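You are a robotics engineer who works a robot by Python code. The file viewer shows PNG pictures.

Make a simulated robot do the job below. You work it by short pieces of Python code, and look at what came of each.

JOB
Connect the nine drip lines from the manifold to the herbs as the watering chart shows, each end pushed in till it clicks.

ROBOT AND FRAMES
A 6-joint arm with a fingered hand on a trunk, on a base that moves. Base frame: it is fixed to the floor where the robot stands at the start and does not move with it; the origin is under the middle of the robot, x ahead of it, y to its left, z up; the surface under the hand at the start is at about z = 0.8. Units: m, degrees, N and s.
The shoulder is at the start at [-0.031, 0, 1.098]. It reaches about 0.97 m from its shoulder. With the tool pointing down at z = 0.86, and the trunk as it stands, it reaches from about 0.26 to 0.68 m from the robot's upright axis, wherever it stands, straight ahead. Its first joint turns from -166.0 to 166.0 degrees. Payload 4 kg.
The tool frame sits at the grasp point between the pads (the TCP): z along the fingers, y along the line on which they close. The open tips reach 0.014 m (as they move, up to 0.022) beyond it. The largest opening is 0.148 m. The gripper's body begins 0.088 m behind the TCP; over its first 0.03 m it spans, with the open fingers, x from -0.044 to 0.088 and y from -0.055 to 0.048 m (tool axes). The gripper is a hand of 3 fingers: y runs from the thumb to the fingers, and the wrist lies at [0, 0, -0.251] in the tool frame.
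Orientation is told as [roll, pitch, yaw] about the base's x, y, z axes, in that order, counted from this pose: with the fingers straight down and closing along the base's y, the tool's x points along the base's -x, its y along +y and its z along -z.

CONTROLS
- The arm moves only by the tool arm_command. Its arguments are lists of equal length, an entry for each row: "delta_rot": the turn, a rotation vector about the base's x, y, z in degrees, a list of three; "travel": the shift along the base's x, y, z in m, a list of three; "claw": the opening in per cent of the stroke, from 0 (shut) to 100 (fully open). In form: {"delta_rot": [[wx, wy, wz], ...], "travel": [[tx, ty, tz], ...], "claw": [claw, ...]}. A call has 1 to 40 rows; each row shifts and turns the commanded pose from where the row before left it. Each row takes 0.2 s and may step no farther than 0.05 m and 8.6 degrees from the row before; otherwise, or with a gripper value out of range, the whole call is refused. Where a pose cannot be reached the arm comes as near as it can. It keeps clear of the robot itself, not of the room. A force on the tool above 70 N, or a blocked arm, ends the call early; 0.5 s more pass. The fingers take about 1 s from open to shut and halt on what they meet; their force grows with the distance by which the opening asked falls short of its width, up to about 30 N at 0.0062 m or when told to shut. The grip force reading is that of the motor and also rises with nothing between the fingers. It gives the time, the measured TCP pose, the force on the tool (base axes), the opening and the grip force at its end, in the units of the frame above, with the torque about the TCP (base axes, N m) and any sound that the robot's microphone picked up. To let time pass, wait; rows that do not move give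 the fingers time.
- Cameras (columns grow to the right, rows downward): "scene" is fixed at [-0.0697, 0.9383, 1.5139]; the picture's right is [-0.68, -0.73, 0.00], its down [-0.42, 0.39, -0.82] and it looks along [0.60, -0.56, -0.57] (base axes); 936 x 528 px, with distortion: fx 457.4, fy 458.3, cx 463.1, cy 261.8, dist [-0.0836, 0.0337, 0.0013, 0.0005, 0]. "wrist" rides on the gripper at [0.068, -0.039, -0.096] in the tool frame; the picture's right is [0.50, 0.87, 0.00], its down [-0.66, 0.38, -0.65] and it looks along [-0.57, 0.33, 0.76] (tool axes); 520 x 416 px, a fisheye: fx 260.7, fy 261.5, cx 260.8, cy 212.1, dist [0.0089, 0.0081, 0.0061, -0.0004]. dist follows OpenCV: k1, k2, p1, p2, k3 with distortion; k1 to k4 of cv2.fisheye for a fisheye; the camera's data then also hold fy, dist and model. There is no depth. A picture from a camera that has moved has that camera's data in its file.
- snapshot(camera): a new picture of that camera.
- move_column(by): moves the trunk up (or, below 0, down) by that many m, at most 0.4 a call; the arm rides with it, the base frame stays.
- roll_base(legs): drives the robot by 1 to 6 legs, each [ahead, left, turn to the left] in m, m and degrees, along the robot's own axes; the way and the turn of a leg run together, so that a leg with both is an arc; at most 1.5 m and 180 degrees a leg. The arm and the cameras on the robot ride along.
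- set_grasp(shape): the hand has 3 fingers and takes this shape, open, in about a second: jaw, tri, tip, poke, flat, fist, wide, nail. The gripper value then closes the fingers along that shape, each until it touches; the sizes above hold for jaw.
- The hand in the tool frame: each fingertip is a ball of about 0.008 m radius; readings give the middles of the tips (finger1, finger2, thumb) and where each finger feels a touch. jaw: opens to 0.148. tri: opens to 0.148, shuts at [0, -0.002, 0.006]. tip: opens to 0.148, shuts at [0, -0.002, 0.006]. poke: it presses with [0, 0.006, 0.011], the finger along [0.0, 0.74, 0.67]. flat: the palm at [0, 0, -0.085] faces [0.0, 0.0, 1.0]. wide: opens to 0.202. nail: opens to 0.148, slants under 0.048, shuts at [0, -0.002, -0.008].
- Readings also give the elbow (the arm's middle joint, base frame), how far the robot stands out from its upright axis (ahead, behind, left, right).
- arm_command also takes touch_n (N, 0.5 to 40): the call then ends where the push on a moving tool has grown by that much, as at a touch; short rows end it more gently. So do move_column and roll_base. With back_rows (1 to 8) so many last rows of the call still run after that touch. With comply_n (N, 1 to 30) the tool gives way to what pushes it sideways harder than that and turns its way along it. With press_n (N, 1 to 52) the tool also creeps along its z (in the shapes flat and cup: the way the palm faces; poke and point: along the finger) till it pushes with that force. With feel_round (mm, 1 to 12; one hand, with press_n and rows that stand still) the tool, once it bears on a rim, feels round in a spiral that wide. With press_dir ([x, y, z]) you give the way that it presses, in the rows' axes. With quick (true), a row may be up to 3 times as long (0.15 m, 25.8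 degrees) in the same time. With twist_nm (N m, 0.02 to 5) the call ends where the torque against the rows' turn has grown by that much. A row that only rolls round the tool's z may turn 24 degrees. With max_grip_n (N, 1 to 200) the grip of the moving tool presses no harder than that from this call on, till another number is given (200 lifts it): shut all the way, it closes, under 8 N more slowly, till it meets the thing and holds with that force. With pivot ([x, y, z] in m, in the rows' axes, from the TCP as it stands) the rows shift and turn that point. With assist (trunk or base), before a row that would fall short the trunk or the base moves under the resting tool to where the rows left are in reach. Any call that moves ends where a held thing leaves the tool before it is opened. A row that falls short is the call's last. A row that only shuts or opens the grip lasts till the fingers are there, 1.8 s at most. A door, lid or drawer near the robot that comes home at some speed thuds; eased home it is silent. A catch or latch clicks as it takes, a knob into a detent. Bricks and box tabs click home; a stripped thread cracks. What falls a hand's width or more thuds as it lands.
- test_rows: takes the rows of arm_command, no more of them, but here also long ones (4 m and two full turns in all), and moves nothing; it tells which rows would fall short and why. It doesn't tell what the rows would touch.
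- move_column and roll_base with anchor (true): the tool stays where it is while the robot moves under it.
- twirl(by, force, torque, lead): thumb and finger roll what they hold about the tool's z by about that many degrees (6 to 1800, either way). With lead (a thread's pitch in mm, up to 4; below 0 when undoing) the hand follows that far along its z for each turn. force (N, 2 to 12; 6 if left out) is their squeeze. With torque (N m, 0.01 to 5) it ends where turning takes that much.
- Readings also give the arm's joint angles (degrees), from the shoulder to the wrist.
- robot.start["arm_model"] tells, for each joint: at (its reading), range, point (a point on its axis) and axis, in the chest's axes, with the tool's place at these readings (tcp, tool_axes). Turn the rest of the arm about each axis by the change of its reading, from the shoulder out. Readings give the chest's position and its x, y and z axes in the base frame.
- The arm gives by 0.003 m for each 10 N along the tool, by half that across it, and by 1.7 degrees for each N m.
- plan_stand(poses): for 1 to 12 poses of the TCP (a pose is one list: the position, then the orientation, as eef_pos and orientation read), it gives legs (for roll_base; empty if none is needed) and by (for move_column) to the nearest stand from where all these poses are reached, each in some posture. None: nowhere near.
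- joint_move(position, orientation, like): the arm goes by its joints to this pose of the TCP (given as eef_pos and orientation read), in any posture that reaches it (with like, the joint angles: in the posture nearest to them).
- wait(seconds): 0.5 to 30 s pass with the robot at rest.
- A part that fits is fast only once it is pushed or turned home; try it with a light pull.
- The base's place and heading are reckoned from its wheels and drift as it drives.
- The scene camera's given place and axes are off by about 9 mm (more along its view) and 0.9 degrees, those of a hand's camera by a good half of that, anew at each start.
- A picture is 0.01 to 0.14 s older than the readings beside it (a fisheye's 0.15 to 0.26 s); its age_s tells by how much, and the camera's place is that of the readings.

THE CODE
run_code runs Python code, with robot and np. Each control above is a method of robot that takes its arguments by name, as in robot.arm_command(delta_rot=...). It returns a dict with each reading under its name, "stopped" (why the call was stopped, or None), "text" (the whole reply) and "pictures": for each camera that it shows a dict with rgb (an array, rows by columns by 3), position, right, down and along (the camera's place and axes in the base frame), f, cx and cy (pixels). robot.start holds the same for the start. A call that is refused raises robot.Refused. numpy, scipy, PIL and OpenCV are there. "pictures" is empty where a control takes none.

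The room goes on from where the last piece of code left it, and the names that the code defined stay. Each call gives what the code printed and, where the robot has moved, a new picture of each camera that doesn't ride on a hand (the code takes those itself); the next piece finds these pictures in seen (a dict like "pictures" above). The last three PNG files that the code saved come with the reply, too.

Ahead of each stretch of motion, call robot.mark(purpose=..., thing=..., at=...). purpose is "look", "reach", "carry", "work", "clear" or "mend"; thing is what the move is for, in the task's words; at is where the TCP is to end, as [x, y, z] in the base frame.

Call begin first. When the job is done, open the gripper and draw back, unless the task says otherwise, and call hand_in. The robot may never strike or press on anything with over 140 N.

Request:
begin()

```text
The code runs in /workdir/runs/start0.
time: 0.0
eef_pos: [0.4198, -0.0336, 1.1789]
orientation: [-0.1, 0.0, 0.0]
ft_force: [-0.5, 0.0, -0.6]
moment: [-0.01, 0.01, 0.01]
opening: 0.1479
gripper_force: 0.1
shape: jaw
fingertips: [[0.0709, 0.041, 0.0062], [-0.0707, 0.0409, 0.0072], [0.0, -0.0814, 0.0059]]
joint angles: [4.9, 1.7, 0.0, 90.7, 0.8, 78.8, -95.0]
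elbow: [0.0755, -0.0026, 1.4568]
trunk travel left (down, up): [-0.25, 0.067]
robot x, y, heading: [-0.0001, -0.0007, 0.0]
stands out: [0.503, 0.293, 0.349, 0.26]
chest position: [-0.0597, 0.0009, 1.1033]
chest axes: [[0.988, 0.0, -0.1541], [0.0, 1.0, 0.0], [0.1541, 0.0, 0.988]]
at 0 s; pictures: scene
```

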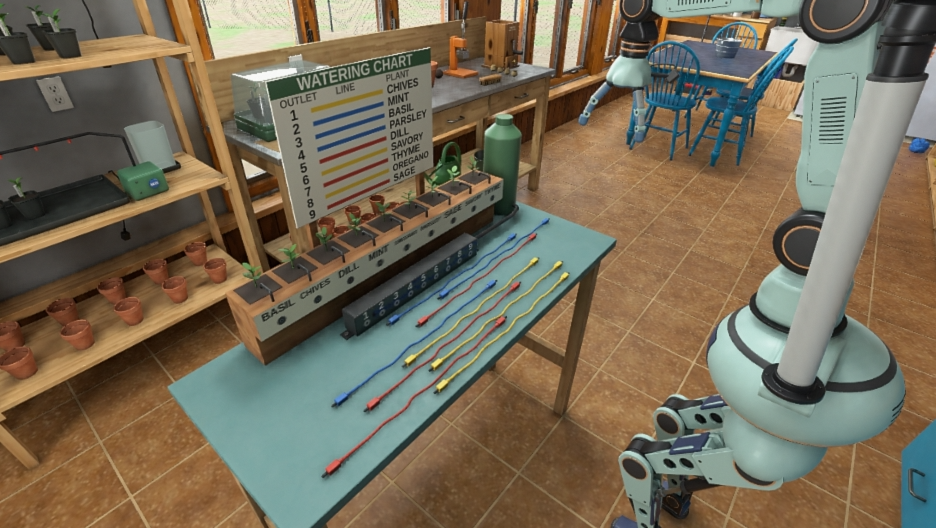

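```python
from PIL import Image
import cv2, os
print(robot.start.keys())
print(robot.start['text'])
print(robot.start['arm_model'])
s=robot.snapshot(camera='scene'); w=robot.snapshot(camera='wrist')
print(s.keys()); print(w['text'])
S=s['pictures']['scene']; W=w['pictures']['wrist']
print({k:v for k,v in S.items() if k!='rgb'}); print({k:v for k,v in W.items() if k!='rgb'})
Image.fromarray(S['rgb']).crop((200,30,640,500)).resize((1320,1410),Image.LANCZOS).save('a.png')
Image.fromarray(W['rgb']).resize((1300,1040),Image.LANCZOS).save('b.png')
```

```text
dict_keys(['stopped', 'text', 'time', 'eef_pos', 'orientation', 'ft_force', 'moment', 'opening', 'gripper_force', 'shape', 'fingertips', 'joint angles', 'elbow', 'trunk travel left (down, up)', 'robot x, y, heading', 'stands out', 'chest position', 'chest axes', 'pictures', 'arm_model'])
time: 0.0
eef_pos: [0.4198, -0.0336, 1.1789]
orientation: [-0.1, 0.0, 0.0]
ft_force: [-0.5, 0.0, -0.6]
moment: [-0.01, 0.01, 0.01]
opening: 0.1479
gripper_force: 0.1
shape: jaw
fingertips: [[0.0709, 0.041, 0.0062], [-0.0707, 0.0409, 0.0072], [0.0, -0.0814, 0.0059]]
joint angles: [4.9, 1.7, 0.0, 90.7, 0.8, 78.8, -95.0]
elbow: [0.0755, -0.0026, 1.4568]
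trunk travel left (down, up): [-0.25, 0.067]
robot x, y, heading: [-0.0001, -0.0007, 0.0]
stands out: [0.503, 0.293, 0.349, 0.26]
chest position: [-0.0597, 0.0009, 1.1033]
chest axes: [[0.988, 0.0, -0.1541], [0.0, 1.0, 0.0], [0.1541, 0.0, 0.988]]
{'at': [4.93, 1.67, 0.0, 90.72, 0.78, 78.75, -95.02], 'range': [[-164.0, 164.0], [-84.0, 118.0], [0.0, 0.0], [2.0, 147.0], [-164.0, 164.0], [-115.0, 115.0], [-172.0, 172.0]], 'point': [[0.03, 0.0, -0.1675], [0.03, 0.0, 0.0], [0.0333, -0.0003, 0.1123], [0.0788, -0.0042, 0.3731], [0.1904, -0.0138, 0.4065], [0.4244, -0.034, 0.3967], [0.4352, -0.034, 0.3275]], 'axis': [[0.0, 0.0, -1.0], [0.086, 0.9963, 0.0], [0.0, 0.0, 0.0], [0.086, 0.9963, 0.0], [0.9954, -0.0859, -0.0418], [0.0865, 0.9962, 0.0136], [0.1545, 0.0001, -0.988]], 'slides': [False, False, False, False, False, False, False], 'tcp': [0.4631, -0.034, 0.149], 'tool_axes': [[-0.988, 0.0, -0.1545], [0.0, 1.0, 0.0001], [0.1545, 0.0001, -0.988]]}
dict_keys(['stopped', 'text', 'taken', 'pictures'])
taken
{'position': array([-0.0697,  0.9383,  1.5139]), 'right': array([-0.6829, -0.7305,  0.    ]), 'down': array([-0.4162,  0.3891, -0.8218]), 'along': array([ 0.6003, -0.5612, -0.5698]), 'f': 457.4, 'cx': 463.1, 'cy': 261.8, 'fy': 458.3, 'dist': array([-0.0836,  0.0337,  0.0013,  0.0005,  0.    ]), 'model': 'radial', 'age_s': 0.072}
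{'position': array([ 0.3524, -0.0724,  1.2735]), 'right': array([-0.5009,  0.8655, -0.0009]), 'down': array([0.6546, 0.3796, 0.6538]), 'along': array([ 0.5662,  0.3268, -0.7567]), 'f': 260.7, 'cx': 260.8, 'cy': 212.1, 'fy': 261.5, 'dist': array([ 0.0089,  0.0081,  0.0061, -0.0004]), 'model': 'fisheye', 'age_s': 0.192}
at 0 s; pictures: a.png, b.png
```

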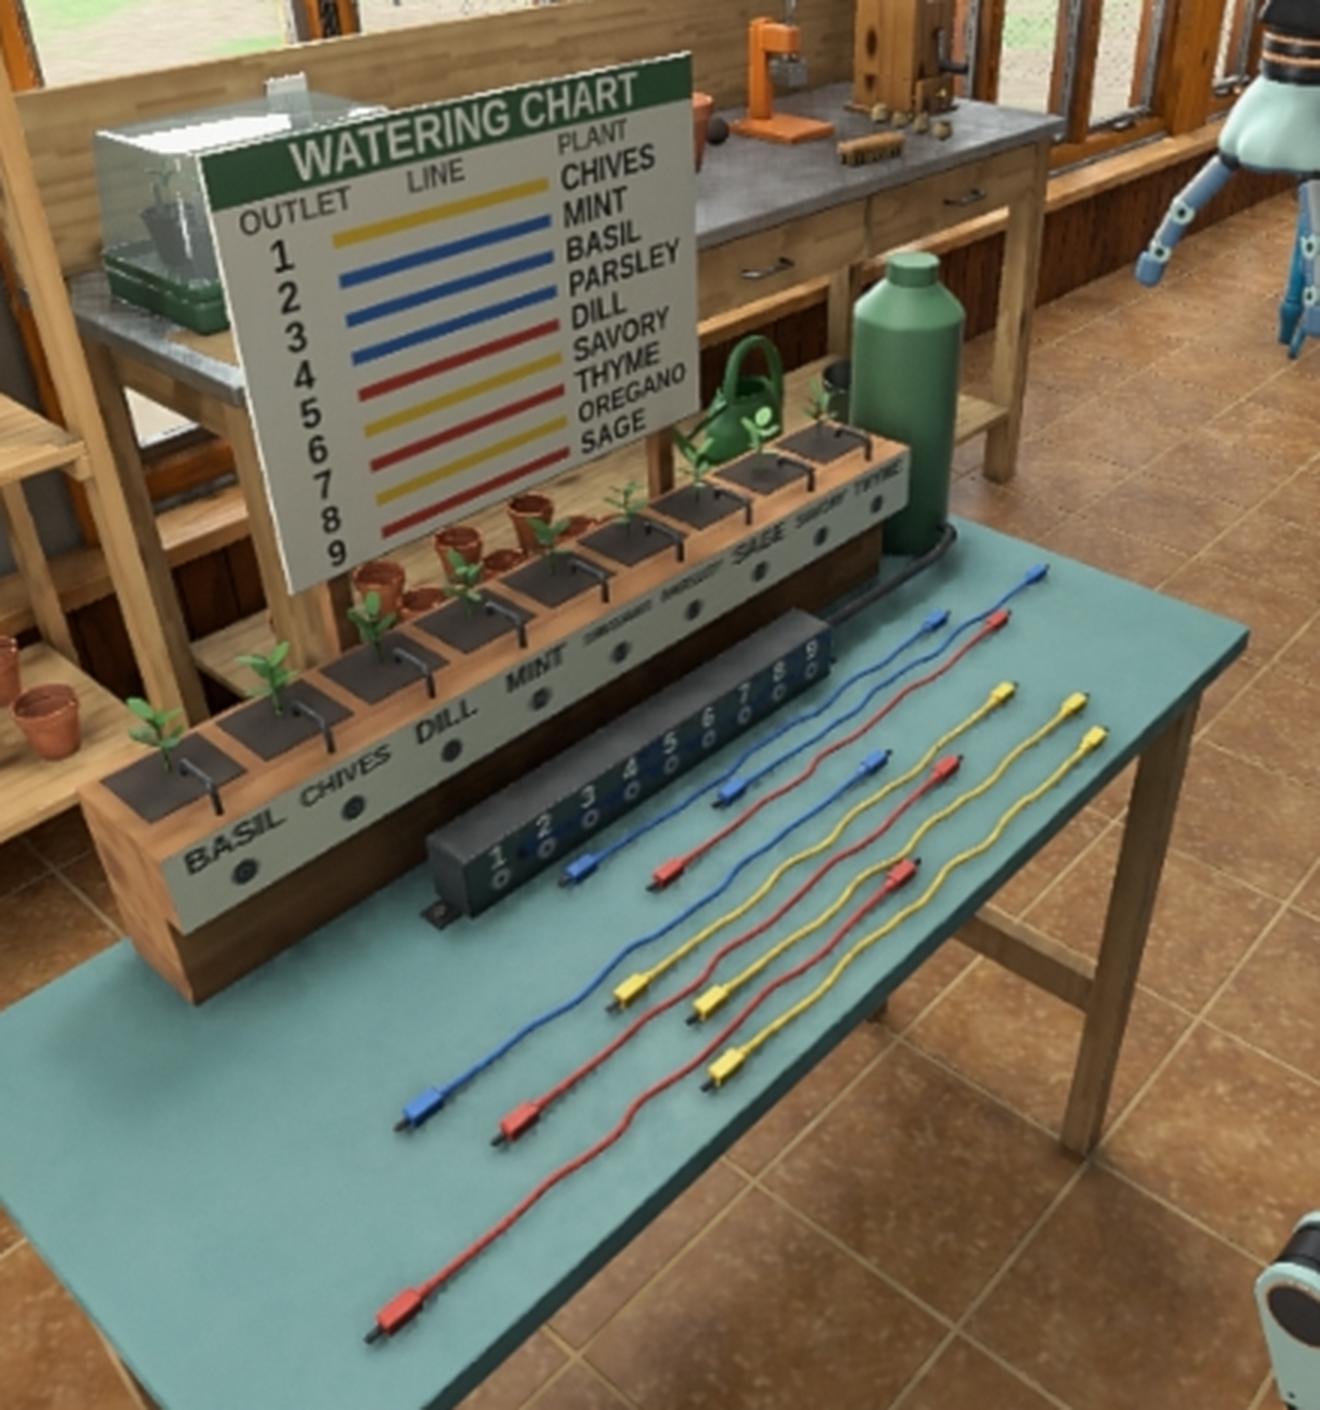

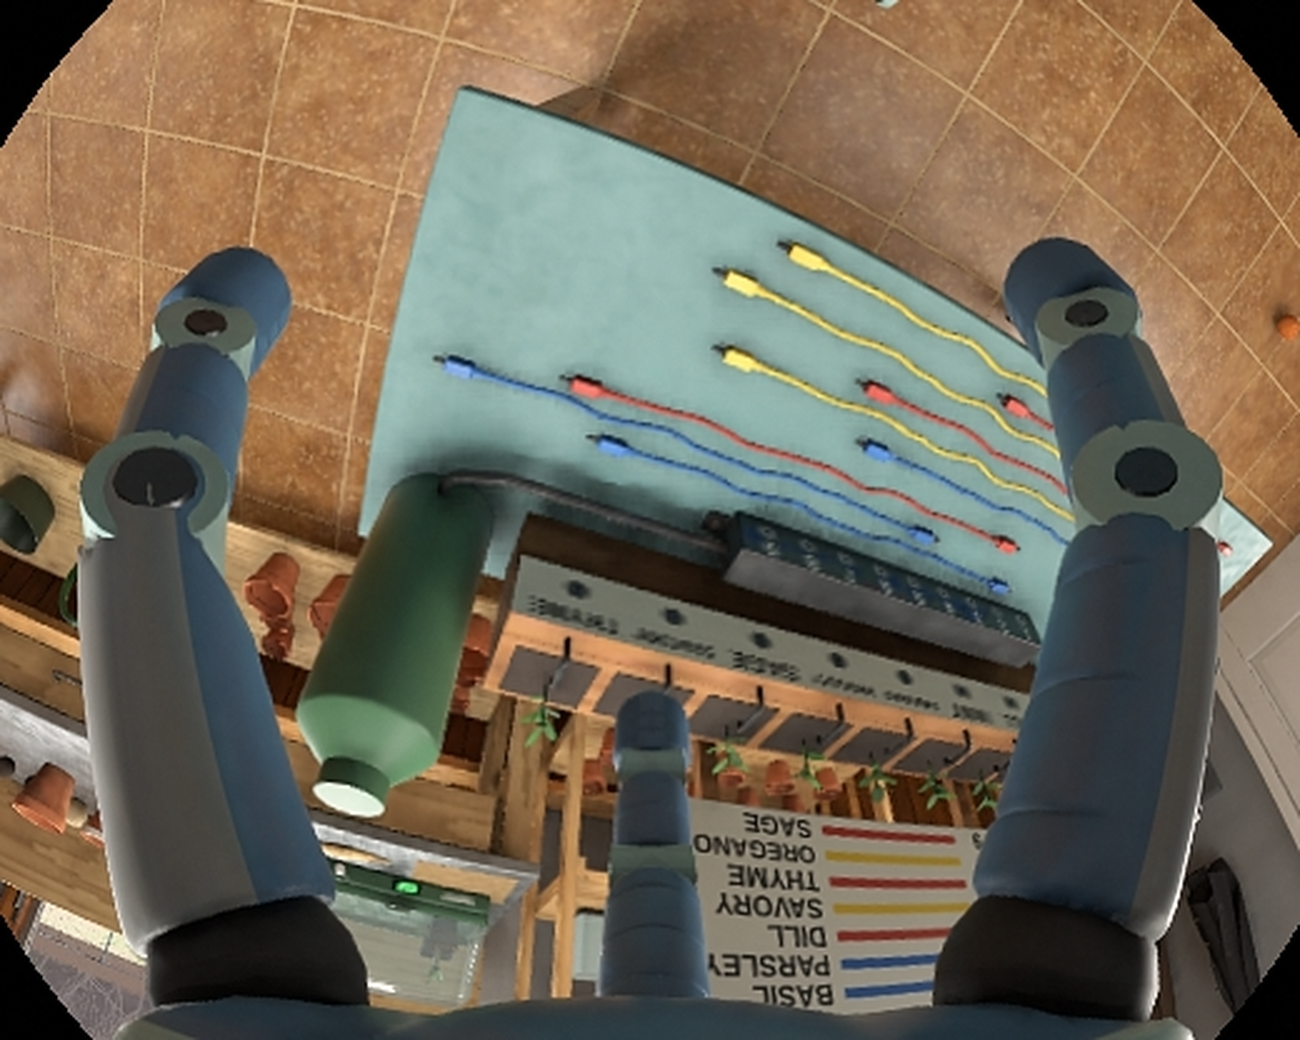

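```python
from scipy.spatial.transform import Rotation as Rot
def snap(cam,n=1):
    ps=[robot.snapshot(camera=cam)['pictures'][cam] for _ in range(n)]
    P=dict(ps[-1]); P['rgb']=np.mean([p['rgb'].astype(float) for p in ps],0).clip(0,255).astype(np.uint8); return P
def camR(P): return np.array([P['right'],P['down'],P['along']],float).T
def Kof(P): return np.array([[P['f'],0,P['cx']],[0,P['fy'],P['cy']],[0,0,1.]])
def rayc(P,uv):
    uv=np.array(uv,float).reshape(-1,2)
    if P['model']=='fisheye':
        x=(uv[:,0]-P['cx'])/P['f']; y=(uv[:,1]-P['cy'])/P['fy']; td=np.hypot(x,y); t=td.copy(); k=P['dist']
        for _ in range(12): t=td/(1+k[0]*t**2+k[1]*t**4+k[2]*t**6+k[3]*t**8)
        s=np.sin(t)/np.maximum(td,1e-9); d=np.c_[x*s,y*s,np.cos(t)]
    else:
        u=cv2.undistortPoints(uv.reshape(-1,1,2),Kof(P),np.array(P['dist'])).reshape(-1,2); d=np.c_[u,np.ones(len(u))]; d/=np.linalg.norm(d,axis=1)[:,None]
    return d
def ray(P,uv): return rayc(P,uv)@camR(P).T
def proj(P,X):
    X=np.array(X,float).reshape(-1,3); c=(X-P['position'])@camR(P)
    if P['model']=='fisheye':
        r=np.hypot(c[:,0],c[:,1]); t=np.arctan2(r,c[:,2]); k=P['dist']; td=t*(1+k[0]*t**2+k[1]*t**4+k[2]*t**6+k[3]*t**8)
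        return np.c_[P['cx']+P['f']*td*c[:,0]/np.maximum(r,1e-12),P['cy']+P['fy']*td*c[:,1]/np.maximum(r,1e-12)]
    return cv2.projectPoints(c,np.zeros(3),np.zeros(3),Kof(P),np.array(P['dist']))[0].reshape(-1,2)
def onplane(P,uv,val,ax=2):
    d=ray(P,uv); t=(val-P['position'][ax])/d[:,ax]; return P['position']+d*t[:,None]
def tri(obs):
    A=np.zeros((3,3));b=np.zeros(3)
    for P,uv in obs:
        d=ray(P,uv)[0]; M=np.eye(3)-np.outer(d,d); A+=M; b+=M@P['position']
    X=np.linalg.solve(A,b)
    return X,[float(np.linalg.norm(np.cross(X-P['position'],ray(P,uv)[0]))) for P,uv in obs]
from PIL import ImageDraw
def crop(P,box,sc,name,grid=10,marks=None):
    x0,y0,x1,y1=box
    im=Image.fromarray(P['rgb']).crop(box).resize(((x1-x0)*sc,(y1-y0)*sc),Image.BICUBIC); d=ImageDraw.Draw(im)
    if grid:
        for x in range((x0//grid+1)*grid,x1,grid):
            X=(x-x0+.5)*sc; d.line([(X,0),(X,8)],fill=(255,255,0)); d.text((X-8,10),str(x),fill=(255,255,0))
        for y in range((y0//grid+1)*grid,y1,grid):
            Y=(y-y0+.5)*sc; d.line([(0,Y),(8,Y)],fill=(255,255,0)); d.text((10,Y-5),str(y),fill=(255,255,0))
    if marks is not None:
        for u,v in marks:
            X=(u-x0+.5)*sc;Y=(v-y0+.5)*sc; d.line([(X-5,Y),(X+5,Y)],fill=(255,0,255)); d.line([(X,Y-5),(X,Y+5)],fill=(255,0,255))
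    if name: im.save(name)
    return im
S0=snap('scene',16); W0=snap('wrist',16)
crop(S0,(240,170,520,350),5,'a.png',20); crop(S0,(300,200,590,490),5,'b.png',20); crop(W0,(160,80,440,310),5,'c.png',20)
np.set_printoptions(precision=4,suppress=True,linewidth=150)
```

```text
at 0 s; pictures: a.png, b.png, c.png
```

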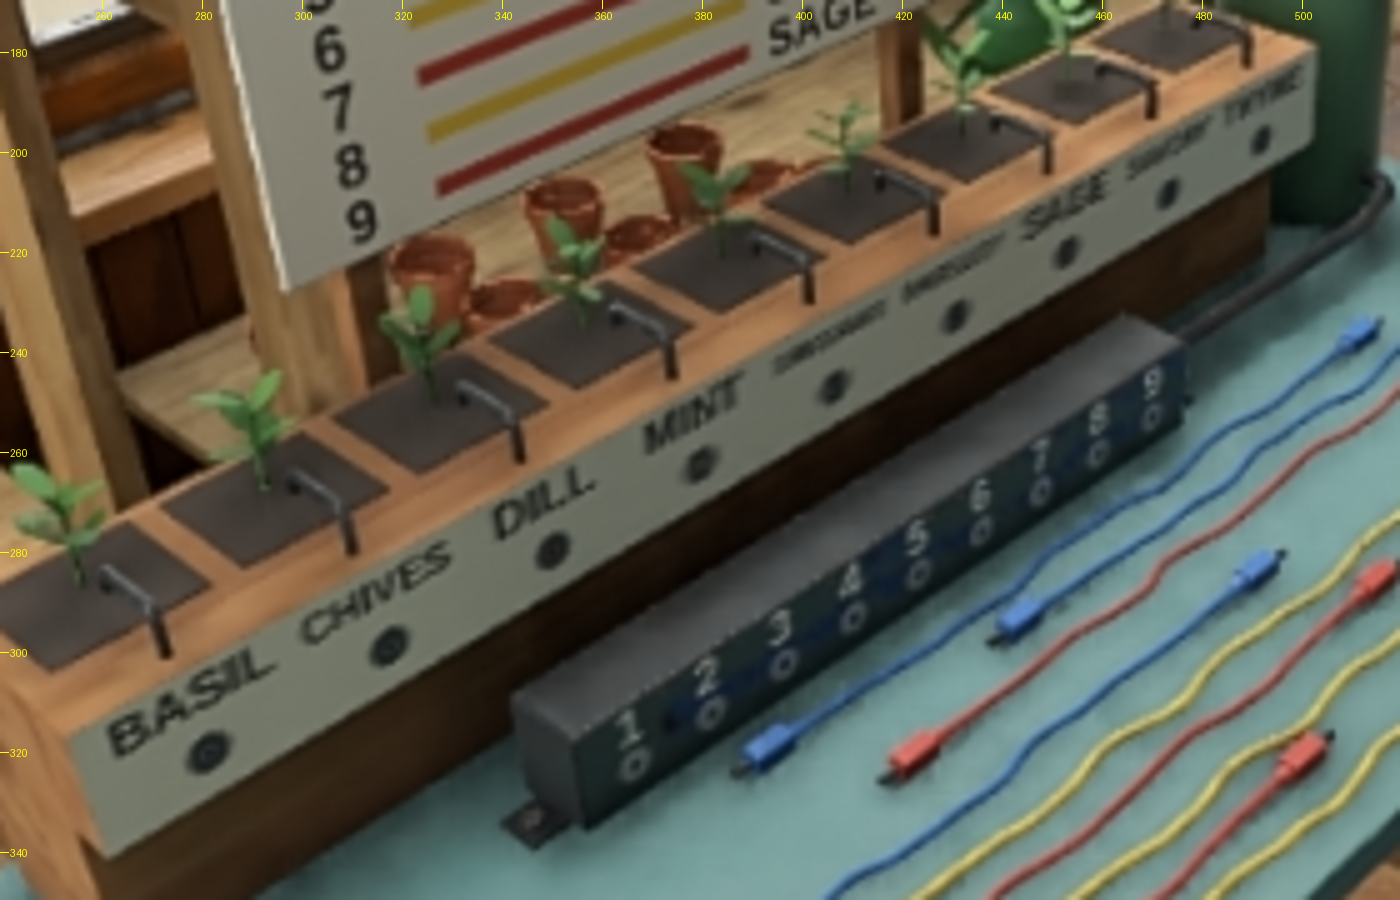

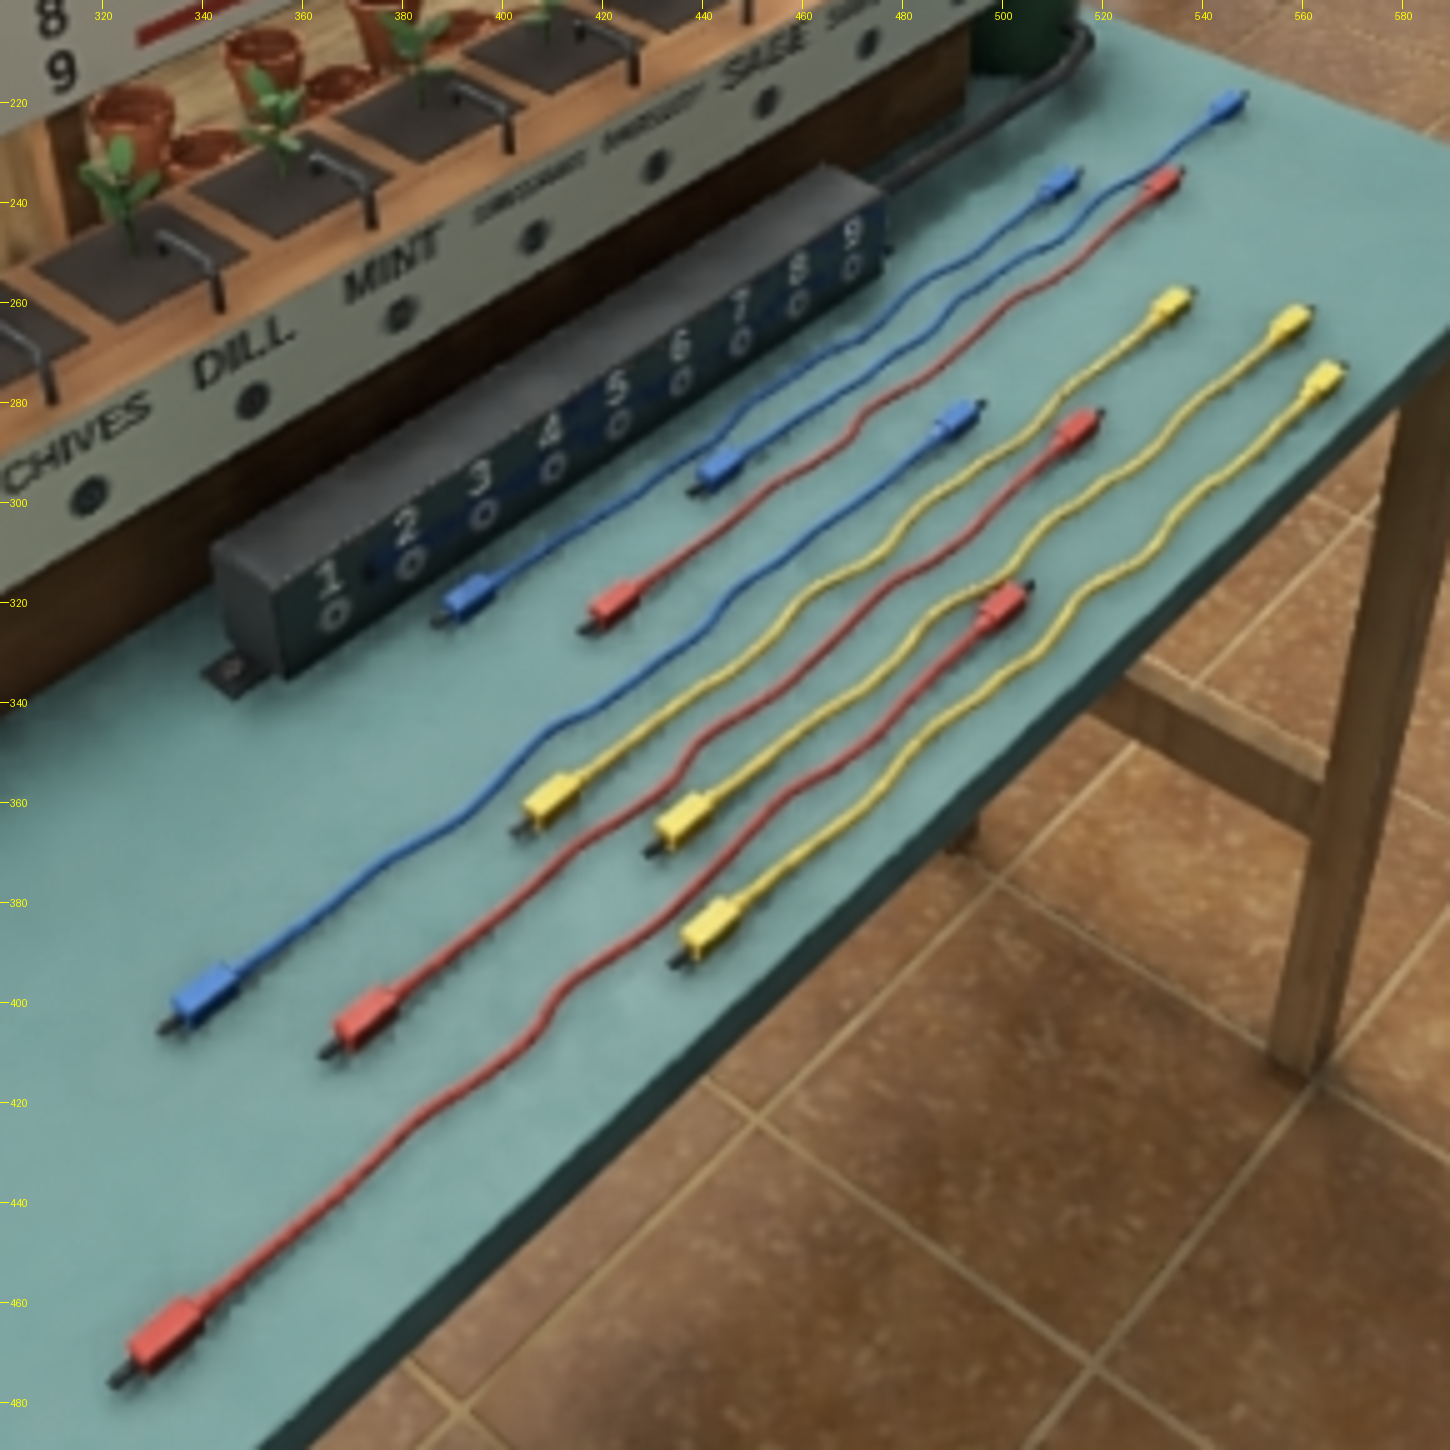

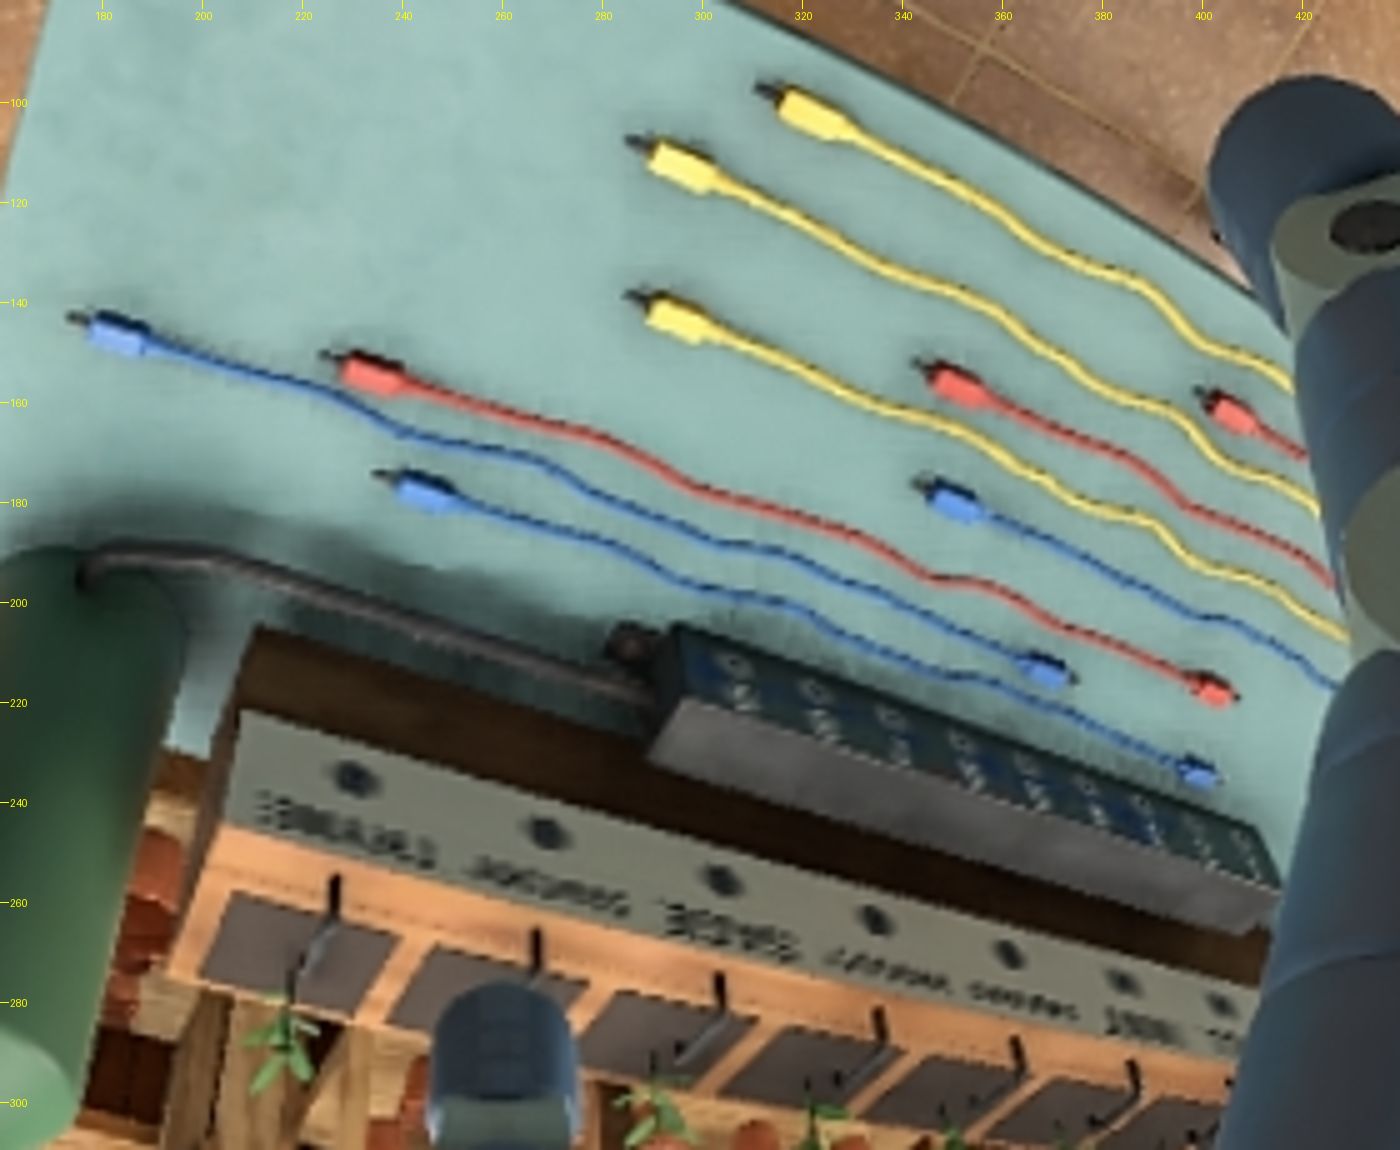

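```python
def px(o,p,sc=5): return (o[0]+p[0]/sc-.5,o[1]+p[1]/sc-.5)
A=(240,170);B=(300,200);C=(160,80)
herbs=['BASIL','CHIVES','DILL','MINT','OREGANO','PARSLEY','SAGE','SAVORY','THYME']
hS=dict(zip(herbs,[px(A,p) for p in [(209,752),(389,646),(552,551),(701,465),(834,387),(956,316),(1066,252),(1168,193),(1261,140)]]))
hW=dict(zip(herbs[::-1],[px(C,p) for p in [(355,778),(547,832),(722,880),(876,920),(1010,954),(1123,982),(1221,1005)]]))
mS=dict(zip(range(1,10),[px(A,p) for p in [(635,765),(711,713),(784,663),(852,617),(918,574),(981,531),(1041,492),(1098,453),(1152,417)]]))
mW=dict(zip([9,8,7,6,5],[px(C,p) for p in [(735,664),(812,689),(889,715),(962,741),(1030,767)]]))
for k in hW: print(k,*tri([(S0,hS[k]),(W0,hW[k])]))
for k in mW: print(k,*tri([(S0,mS[k]),(W0,mW[k])]))
pS={'1L':(468,597),'1R':(1060,184),'2L':(718,468),'2R':(1227,104),'3L':(613,601),'3R':(1162,183),'4L':(205,993),'4R':(957,418),'5L':(551,797),'5R':(1172,303),'6L':(365,1015),'6R':(1078,428),'7L':(684,819),'7R':(1292,322),'8L':(165,1333),'8R':(1003,602),'9L':(710,926),'9R':(1324,380)}
pS={k:px(B,v) for k,v in pS.items()}
pW={'1R':(423,490),'1L':(1198,772),'2R':(118,333),'2L':(1045,668),'3R':(372,372),'3L':(1212,688),'4R':(952,500),'5R':(677,316),'6R':(956,385),'7R':(682,166),'8R':(1231,412),'9R':(811,113)}
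pW={k:px(C,v) for k,v in pW.items()}
for k in pS:
    print(k,onplane(S0,pS[k],0.807)[0], *( (onplane(W0,pW[k],0.807)[0],tri([(S0,pS[k]),(W0,pW[k])])[0]) if k in pW else ()))
print('table',onplane(S0,[(168,387),(616,240),(280,528),(325,524),(520,203)],0.8))
```

```text
THYME [0.7285 0.0688 0.9084] [0.013944919463631779, 0.013945152297855293]
SAVORY [0.7166 0.1545 0.9094] [0.01440691346195428, 0.014406931471034824]
SAGE [0.7051 0.2402 0.91  ] [0.014530465367055356, 0.014530290719918881]
PARSLEY [0.6932 0.3249 0.9108] [0.01472673001812024, 0.014726397965576638]
OREGANO [0.6817 0.4101 0.9114] [0.014859107704567697, 0.014858653709073105]
MINT [0.6708 0.4941 0.9116] [0.014874049065033907, 0.014873505763269686]
DILL [0.6599 0.579  0.9118] [0.015367007410829116, 0.015366384741757517]
9 [0.6543 0.2224 0.8236] [0.015232091244523887, 0.01523186973497741]
8 [0.6493 0.266  0.8225] [0.015795320854115075, 0.015794987209534272]
7 [0.643  0.3117 0.8228] [0.015856977191271774, 0.015856542155779516]
6 [0.6364 0.3575 0.8244] [0.015977134159941914, 0.015976607293003]
5 [0.6299 0.4037 0.8259] [0.015296092564186587, 0.015295504450250767]
1L [0.6169 0.5173 0.807 ] [0.5753 0.509  0.807 ] [0.5915 0.5217 0.8099]
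1R [0.6738 0.0476 0.807 ] [0.6351 0.0494 0.807 ] [0.6522 0.0552 0.8075]
2L [0.6099 0.3706 0.807 ] [0.5686 0.3647 0.807 ] [0.5856 0.376  0.8088]
2R [ 0.6665 -0.1006  0.807 ] [ 0.628  -0.0952  0.807 ] [ 0.6442 -0.0914  0.8087]
3L [0.5692 0.47   0.807 ] [0.5282 0.4629 0.807 ] [0.5442 0.4744 0.8101]
3R [0.6334 0.0024 0.807 ] [0.5948 0.0047 0.807 ] [0.6113 0.01   0.8083]
4L [0.5017 0.7256 0.807 ]
4R [0.5575 0.2552 0.807 ] [0.5197 0.2525 0.807 ] [0.5351 0.2606 0.8093]
5L [0.4922 0.5654 0.807 ]
5R [0.5489 0.0952 0.807 ] [0.512 0.097 0.807] [0.5264 0.1026 0.8108]
6L [0.4515 0.6859 0.807 ]
6R [0.5098 0.2165 0.807 ] [0.4745 0.215  0.807 ] [0.4887 0.2215 0.8102]
7L [0.4451 0.5327 0.807 ]
7R [0.4928 0.0616 0.807 ] [0.4587 0.0638 0.807 ] [0.4719 0.0685 0.8121]
8L [0.3875 0.8101 0.807 ]
8R [0.4464 0.3395 0.807 ] [0.4098 0.3361 0.807 ] [0.4245 0.3431 0.8111]
9L [0.3953 0.5617 0.807 ]
9R [0.449  0.0918 0.807 ] [0.4151 0.0925 0.807 ] [0.4286 0.0973 0.8123]
table [[ 0.7667  0.9713  0.8   ]
 [ 0.4554 -0.1742  0.8   ]
 [ 0.3557  0.9217  0.8   ]
 [ 0.315   0.8673  0.8   ]
 [ 0.8052 -0.1423  0.8   ]]
at 0 s; pictures: none, as the robot has not moved
```

```python
print('cab',onplane(S0,[(903,515),(936,528),(903,450)],0.0), onplane(S0,[(903,450),(936,422)],0.4))
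print('leg',onplane(S0,[(560,415),(622,522),(675,512)],0.0))
crop(S0,(560,200,936,528),3,'a.png',20)
crop(W0,(0,0,520,416),2,'b.png',20)
def Rt(yaw,tilt=0):
    # tool axes in base: yaw about z; tilt>0: fingers point forward (hand leans back)
    return Rot.from_euler('z',yaw,degrees=True).as_matrix()@Rot.from_euler('y',-tilt,degrees=True).as_matrix()@np.diag([-1.,1,-1])
def R2o(R): return Rot.from_matrix(R@np.diag([-1.,1,-1])).as_euler('xyz',degrees=True)
def o2R(o): return Rot.from_euler('xyz',o,degrees=True).as_matrix()@np.diag([-1.,1,-1])
for tilt in (0,30):
    poses=[[0.70,0.065,0.91,0,-tilt,7.7],[0.61,0.75,0.91,0,-tilt,7.7],[0.61,0.4,0.825,0,-tilt,7.7],[0.64,0.05,0.81,0,-tilt,-82],[0.38,0.8,0.81,0,-tilt,98],[0.42,0.34,0.81,0,-tilt,-82],[0.63,-0.09,0.81,0,-tilt,-82]]
    print(robot.plan_stand(poses=poses)['text'])
```

```text
cab [[-0.5485 -0.6167  0.    ]
 [-0.625  -0.6433  0.    ]
 [-0.5115 -0.9181  0.    ]] [[-0.3948 -0.4276  0.4   ]
 [-0.4465 -0.6137  0.4   ]]
leg [[ 0.4901 -0.1088  0.    ]
 [ 0.0926  0.0804  0.    ]
 [-0.0137 -0.0749  0.    ]]
legs: [[0.15, 0.3, 0.0]]
by: 0.0
legs: [[0.15, 0.3, 0.0]]
by: 0.0
at 0 s; pictures: scene, a.png, b.png
```

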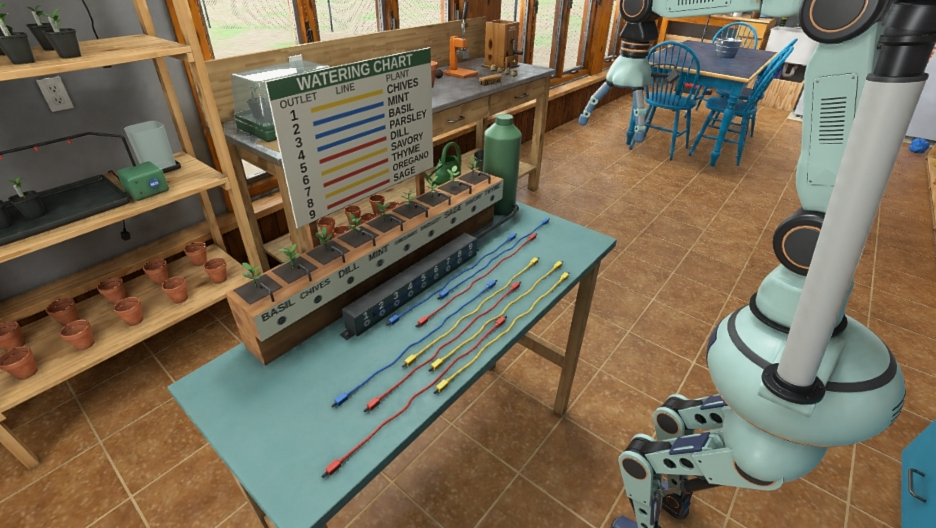

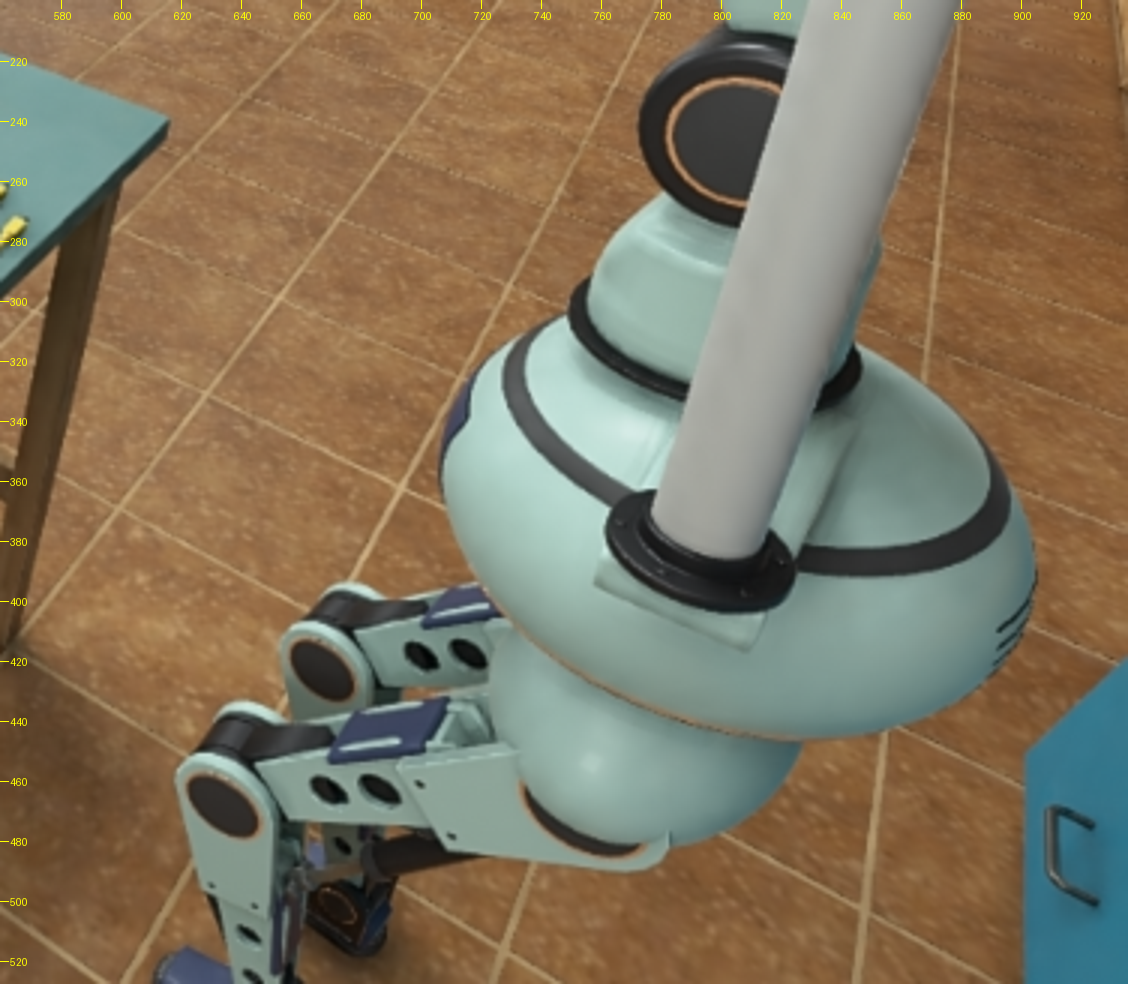

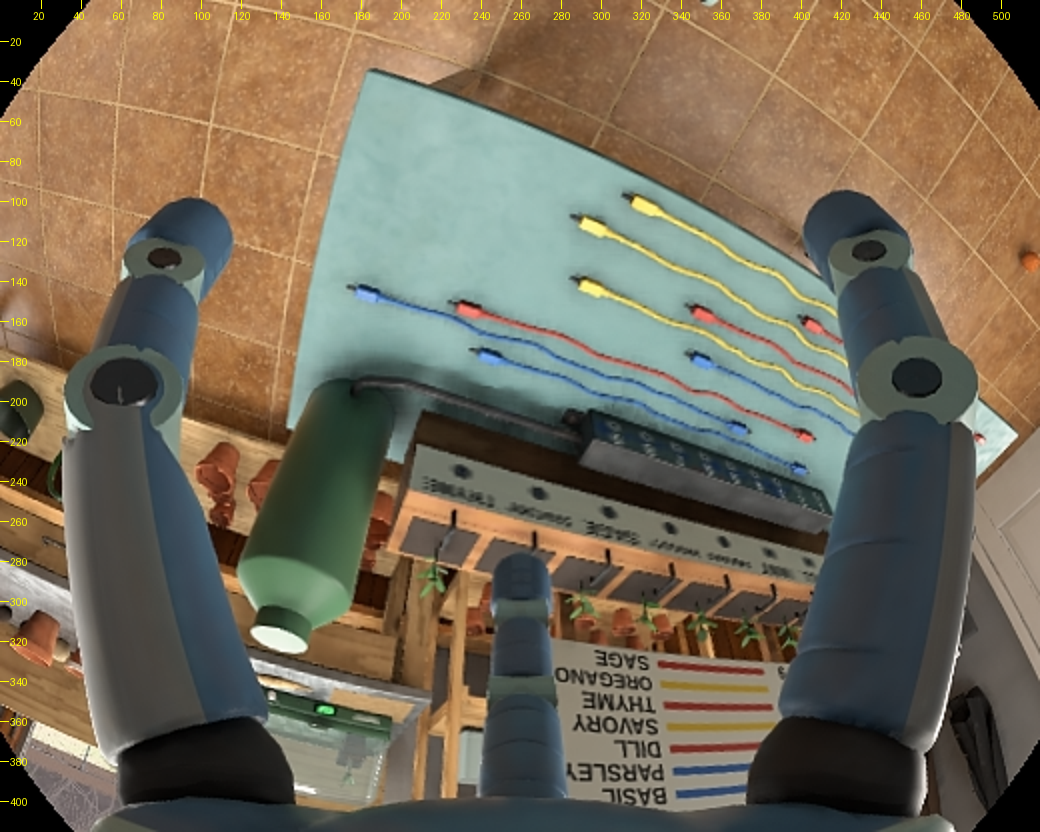

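```python
robot.mark(purpose='reach',thing='drip lines and manifold',at=[0.465,0.348,1.179])
r=robot.roll_base(legs=[[0.066,0.321,7.7]]); print(r['text'])
cur=r
views=[]
def view(n=8):
    P=snap('wrist',n); P['eef']=np.array(cur['eef_pos']); P['R']=o2R(cur['orientation']); P['tips']=np.array(cur['fingertips']); views.append(P); return P
V=view(); print(V['position'],V['right'],V['down'],V['along'])
crop(V,(0,0,520,416),3,'a.png',20)
```

```text
time: 3.5
eef_pos: [0.4643, 0.3411, 1.1792]
orientation: [0.0, 0.0, 7.9]
ft_force: [-0.6, 0.1, 0.0]
moment: [0.05, -0.05, -0.01]
opening: 0.1479
gripper_force: 0.0
shape: jaw
fingertips: [[0.0709, 0.041, 0.0062], [-0.0707, 0.0409, 0.0072], [0.0, -0.0814, 0.0059]]
joint angles: [4.9, 1.7, 0.0, 90.7, 0.8, 78.7, -95.0]
elbow: [0.1207, 0.3216, 1.4578]
trunk travel left (down, up): [-0.25, 0.067]
robot x, y, heading: [0.0414, 0.3157, 7.9]
stands out: [0.503, 0.293, 0.348, 0.26]
chest position: [-0.0174, 0.3062, 1.1038]
chest axes: [[0.9786, 0.1365, -0.1542], [-0.1381, 0.9904, 0.0004], [0.1527, 0.0209, 0.988]]
[0.4013 0.2922 1.2755] [-0.6156  0.7881  0.0001] [0.5954 0.4649 0.6553] [ 0.5163  0.4035 -0.7554]
at 3 s; pictures: scene, a.png
```

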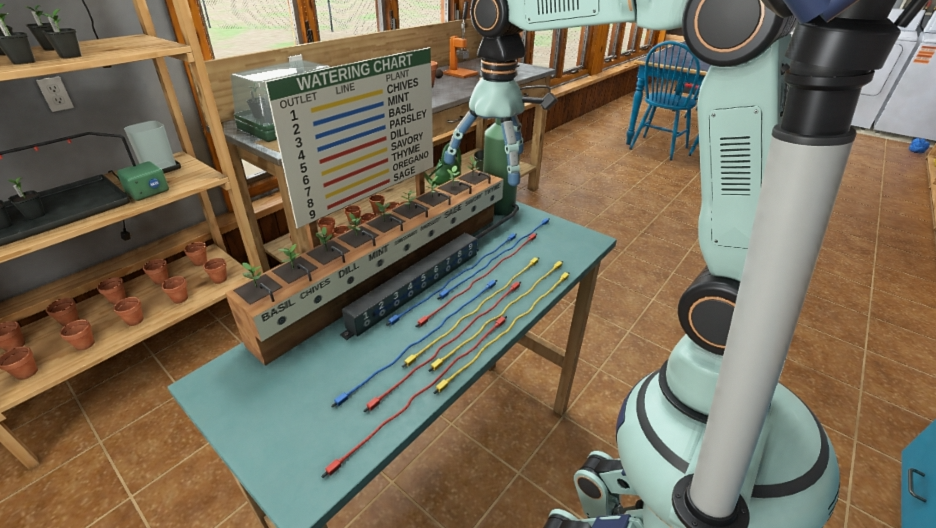

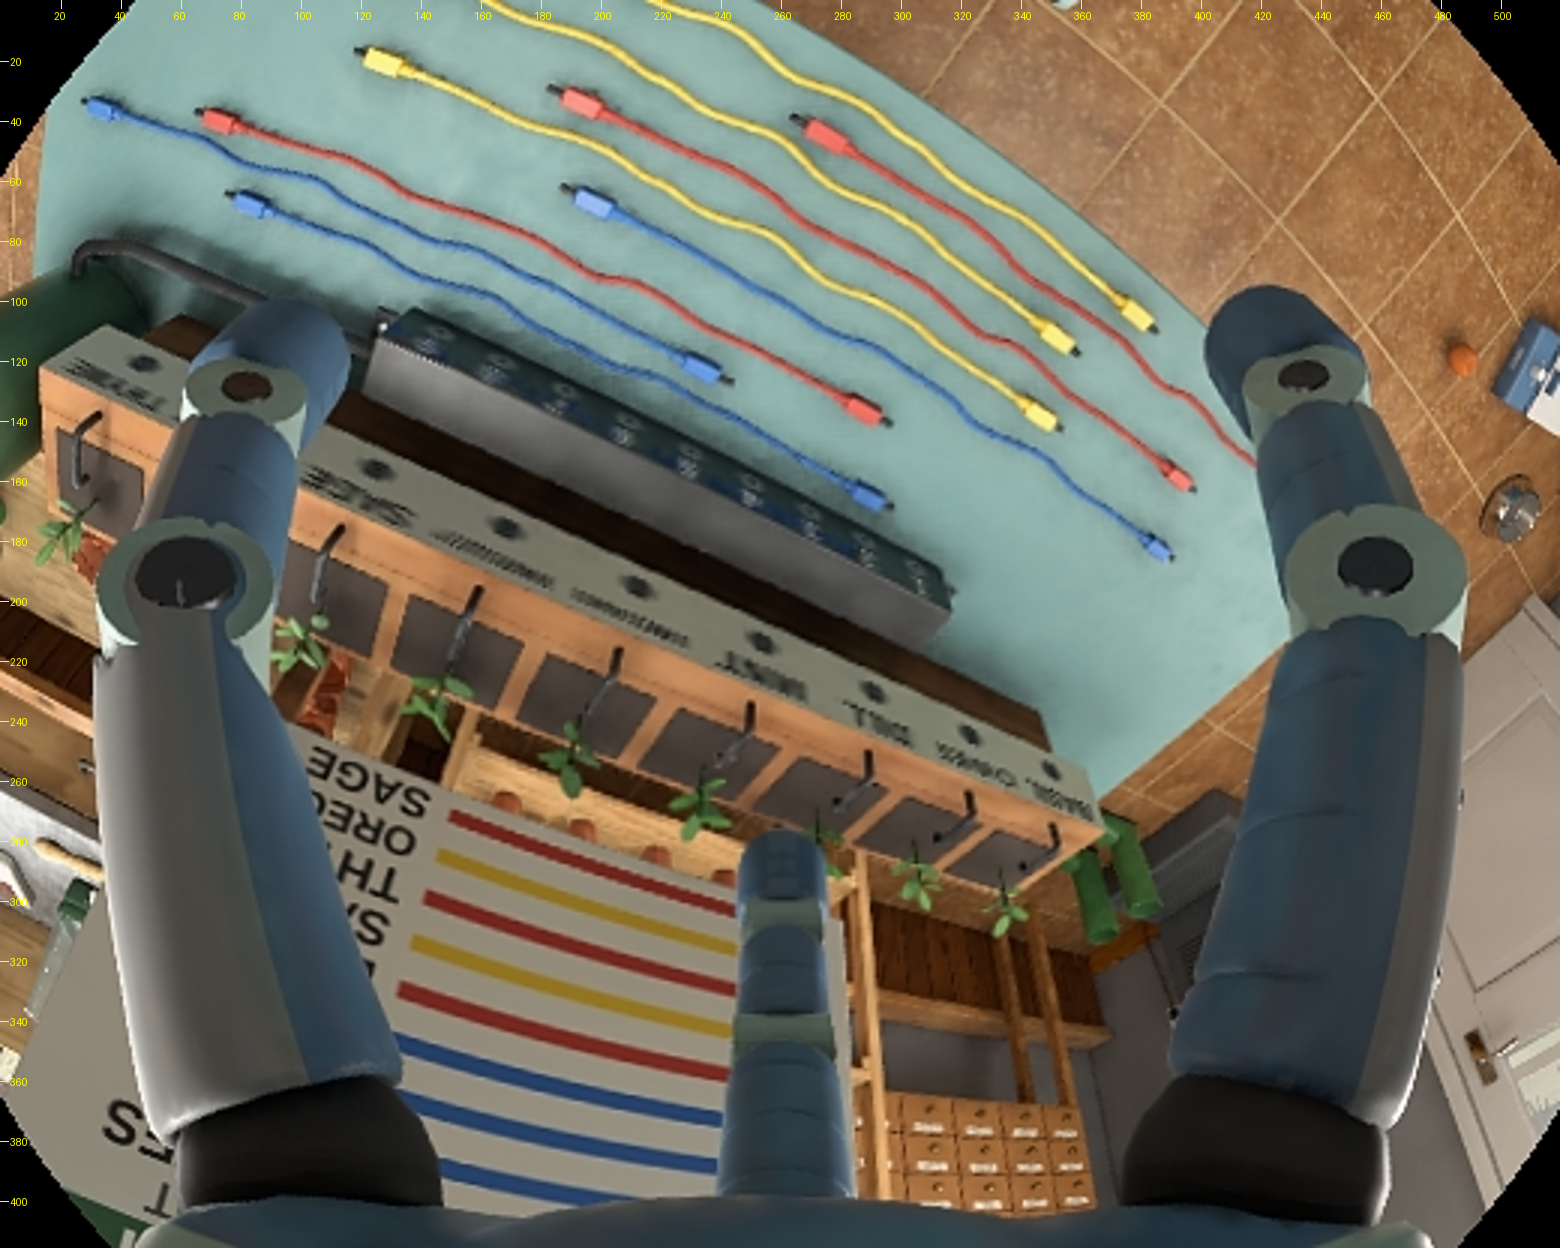

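```python
from scipy.optimize import least_squares
AM=robot.start['arm_model']; q0=np.array(AM['at']); JP=np.array(AM['point']); JA=np.array(AM['axis']); JR=np.array(AM['range'])
def fk(q,rd=None,allp=False):
    rd=rd or cur
    R=np.eye(3); t=np.zeros(3); pts=[]
    for i in range(7):
        pts.append(R@JP[i]+t)
        if i==2: continue
        Ri=Rot.from_rotvec(JA[i]/np.linalg.norm(JA[i])*np.radians(q[i]-q0[i])).as_matrix()
        t=R@(JP[i]-Ri@JP[i])+t; R=R@Ri
    C=np.array(rd['chest axes']).T; c=np.array(rd['chest position'])
    p=C@(R@np.array(AM['tcp'])+t)+c; Rr=C@R@np.array(AM['tool_axes']).T
    if allp: return p,Rr,[C@x+c for x in pts]
    return p,Rr
IDX=[0,1,3,4,5,6]
def ik(p,R,qs):
    def f(x):
        q=np.zeros(7); q[IDX]=x; pp,RR=fk(q)
        return np.r_[(pp-p)*100,Rot.from_matrix(RR@R.T).as_rotvec()*20]
    s=least_squares(f,np.array(qs,float)[IDX],method='lm'); q=np.zeros(7); q[IDX]=s.x; return q,np.abs(s.fun).max()
print(fk(cur['joint angles']),o2R(cur['orientation']))
def G(yaw,tilt,roll=0):
    """grip frame: plug axis heading yaw, hand leaning back by tilt, finger1 on top"""
    return Rot.from_euler('z',yaw,degrees=True).as_matrix()@Rot.from_euler('x',roll,degrees=True).as_matrix()@Rot.from_euler('y',-tilt,degrees=True).as_matrix()@Rot.from_euler('z',-150,degrees=True).as_matrix()@np.diag([-1.,1,-1])
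print(G(0,0)@[0.866,0.5,0],G(0,45)@[0.068,-0.039,-0.096])
O=np.array([0.62,0.404,0.8]); eu=np.array([-0.133,0.991,0]); en=np.array([0.991,0.133,0])
def T(u,v,z): return O+u*eu-v*en+np.array([0,0,z])
for nm,p,yaw in [('m5',T(0,.03,.03),7.7),('m1',T(.18,.03,.03),7.7),('m9',T(-.18,.03,.03),7.7),('basil',T(.34,-.02,.115),7.7),('ore',T(0,-.02,.115),7.7),('thyme',T(-.34,-.02,.115),7.7),('3L',T(.08,.076,.015),97.7),('3Lhi',T(.05,.10,.15),97.7),('2L',T(-.02,.05,.015),97.7),('8L',T(.44,.21,.015),97.7),('9L',T(.19,.24,.015),97.7),('8R',T(-.03,.21,.015),-82),('9R',T(-.28,.24,.015),-82),('2R',T(-.49,.05,.015),-82)]:
    j5=0 if abs(yaw)<30 else 90*np.sign(yaw)
    for s in (1,-1):
        q,e=ik(p,G(yaw,45),[0,20,0,120,j5*s,-40,60])
        print(nm,q.round(0),round(e,3))
        if j5==0:break
crop(V,(255,25,300,60),24,'a.png',5); crop(S0,(315,450,350,485),24,'b.png',5)
```

```text
(array([0.4636, 0.3392, 1.1795]), array([[-0.9904, -0.1382,  0.001 ],
       [-0.1382,  0.9904,  0.001 ],
       [-0.001 ,  0.0009, -1.    ]])) [[-0.9905 -0.1374  0.    ]
 [-0.1374  0.9905  0.    ]
 [ 0.      0.     -1.    ]]
[ 1. -0.  0.] [-0.04    0.0678  0.0957]
m5 [ -1.  36.   0. 122.   2. -32.  59.] 0.0
m1 [-24.  40.   0. 113.  41. -31.  39.] 0.0
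m9 [ 22.  39.   0. 115. -36. -31.  78.] 0.0
basil [-38.  42.   0.  86.  97. -30. -13.] 0.0
ore [ -1.  28.   0. 114.   4. -16.  57.] 0.0
thyme [ 36.  41.   0.  90. -93. -28. 130.] 0.0
3L [   9.   49.    0.   92. -122.  -58.   97.] 0.0
3L [   9.   49.    0.   92. -122.  -58.   97.] 0.0
3Lhi [  13.   31.    0.   98. -129.  -66.  105.] 0.0
3Lhi [  13.   31.    0.   98. -129.  -66.  105.] 0.0
2L [  18.   54.    0.   79. -130.  -67.   99.] 0.0
2L [  18.   54.    0.   79. -130.  -67.   99.] 0.0
8L [-33.  45.   0. 105. -83. -32.  92.] 0.0
8L [-33.  45.   0. 105. -83. -32.  92.] 0.0
9L [ -3.  37.   0. 127. -93. -44.  70.] 0.0
9L [ -3.  37.   0. 127. -93. -44.  70.] 0.0
8R [-21.  41.   0. 116. 120. -54.  44.] 0.0
8R [-21.  41.   0. 116. 120. -54.  44.] 0.0
9R [ 14.  38.   0. 125.  85. -42.  49.] 0.0
9R [ 14.  38.   0. 125.  85. -42.  49.] 0.0
2R [ 28.  60.   0.  65. 119. -41. -11.] 0.0
2R [ 28.  60.   0.  65. 119. -41. -11.] 0.0
at 3 s; pictures: a.png, b.png
```

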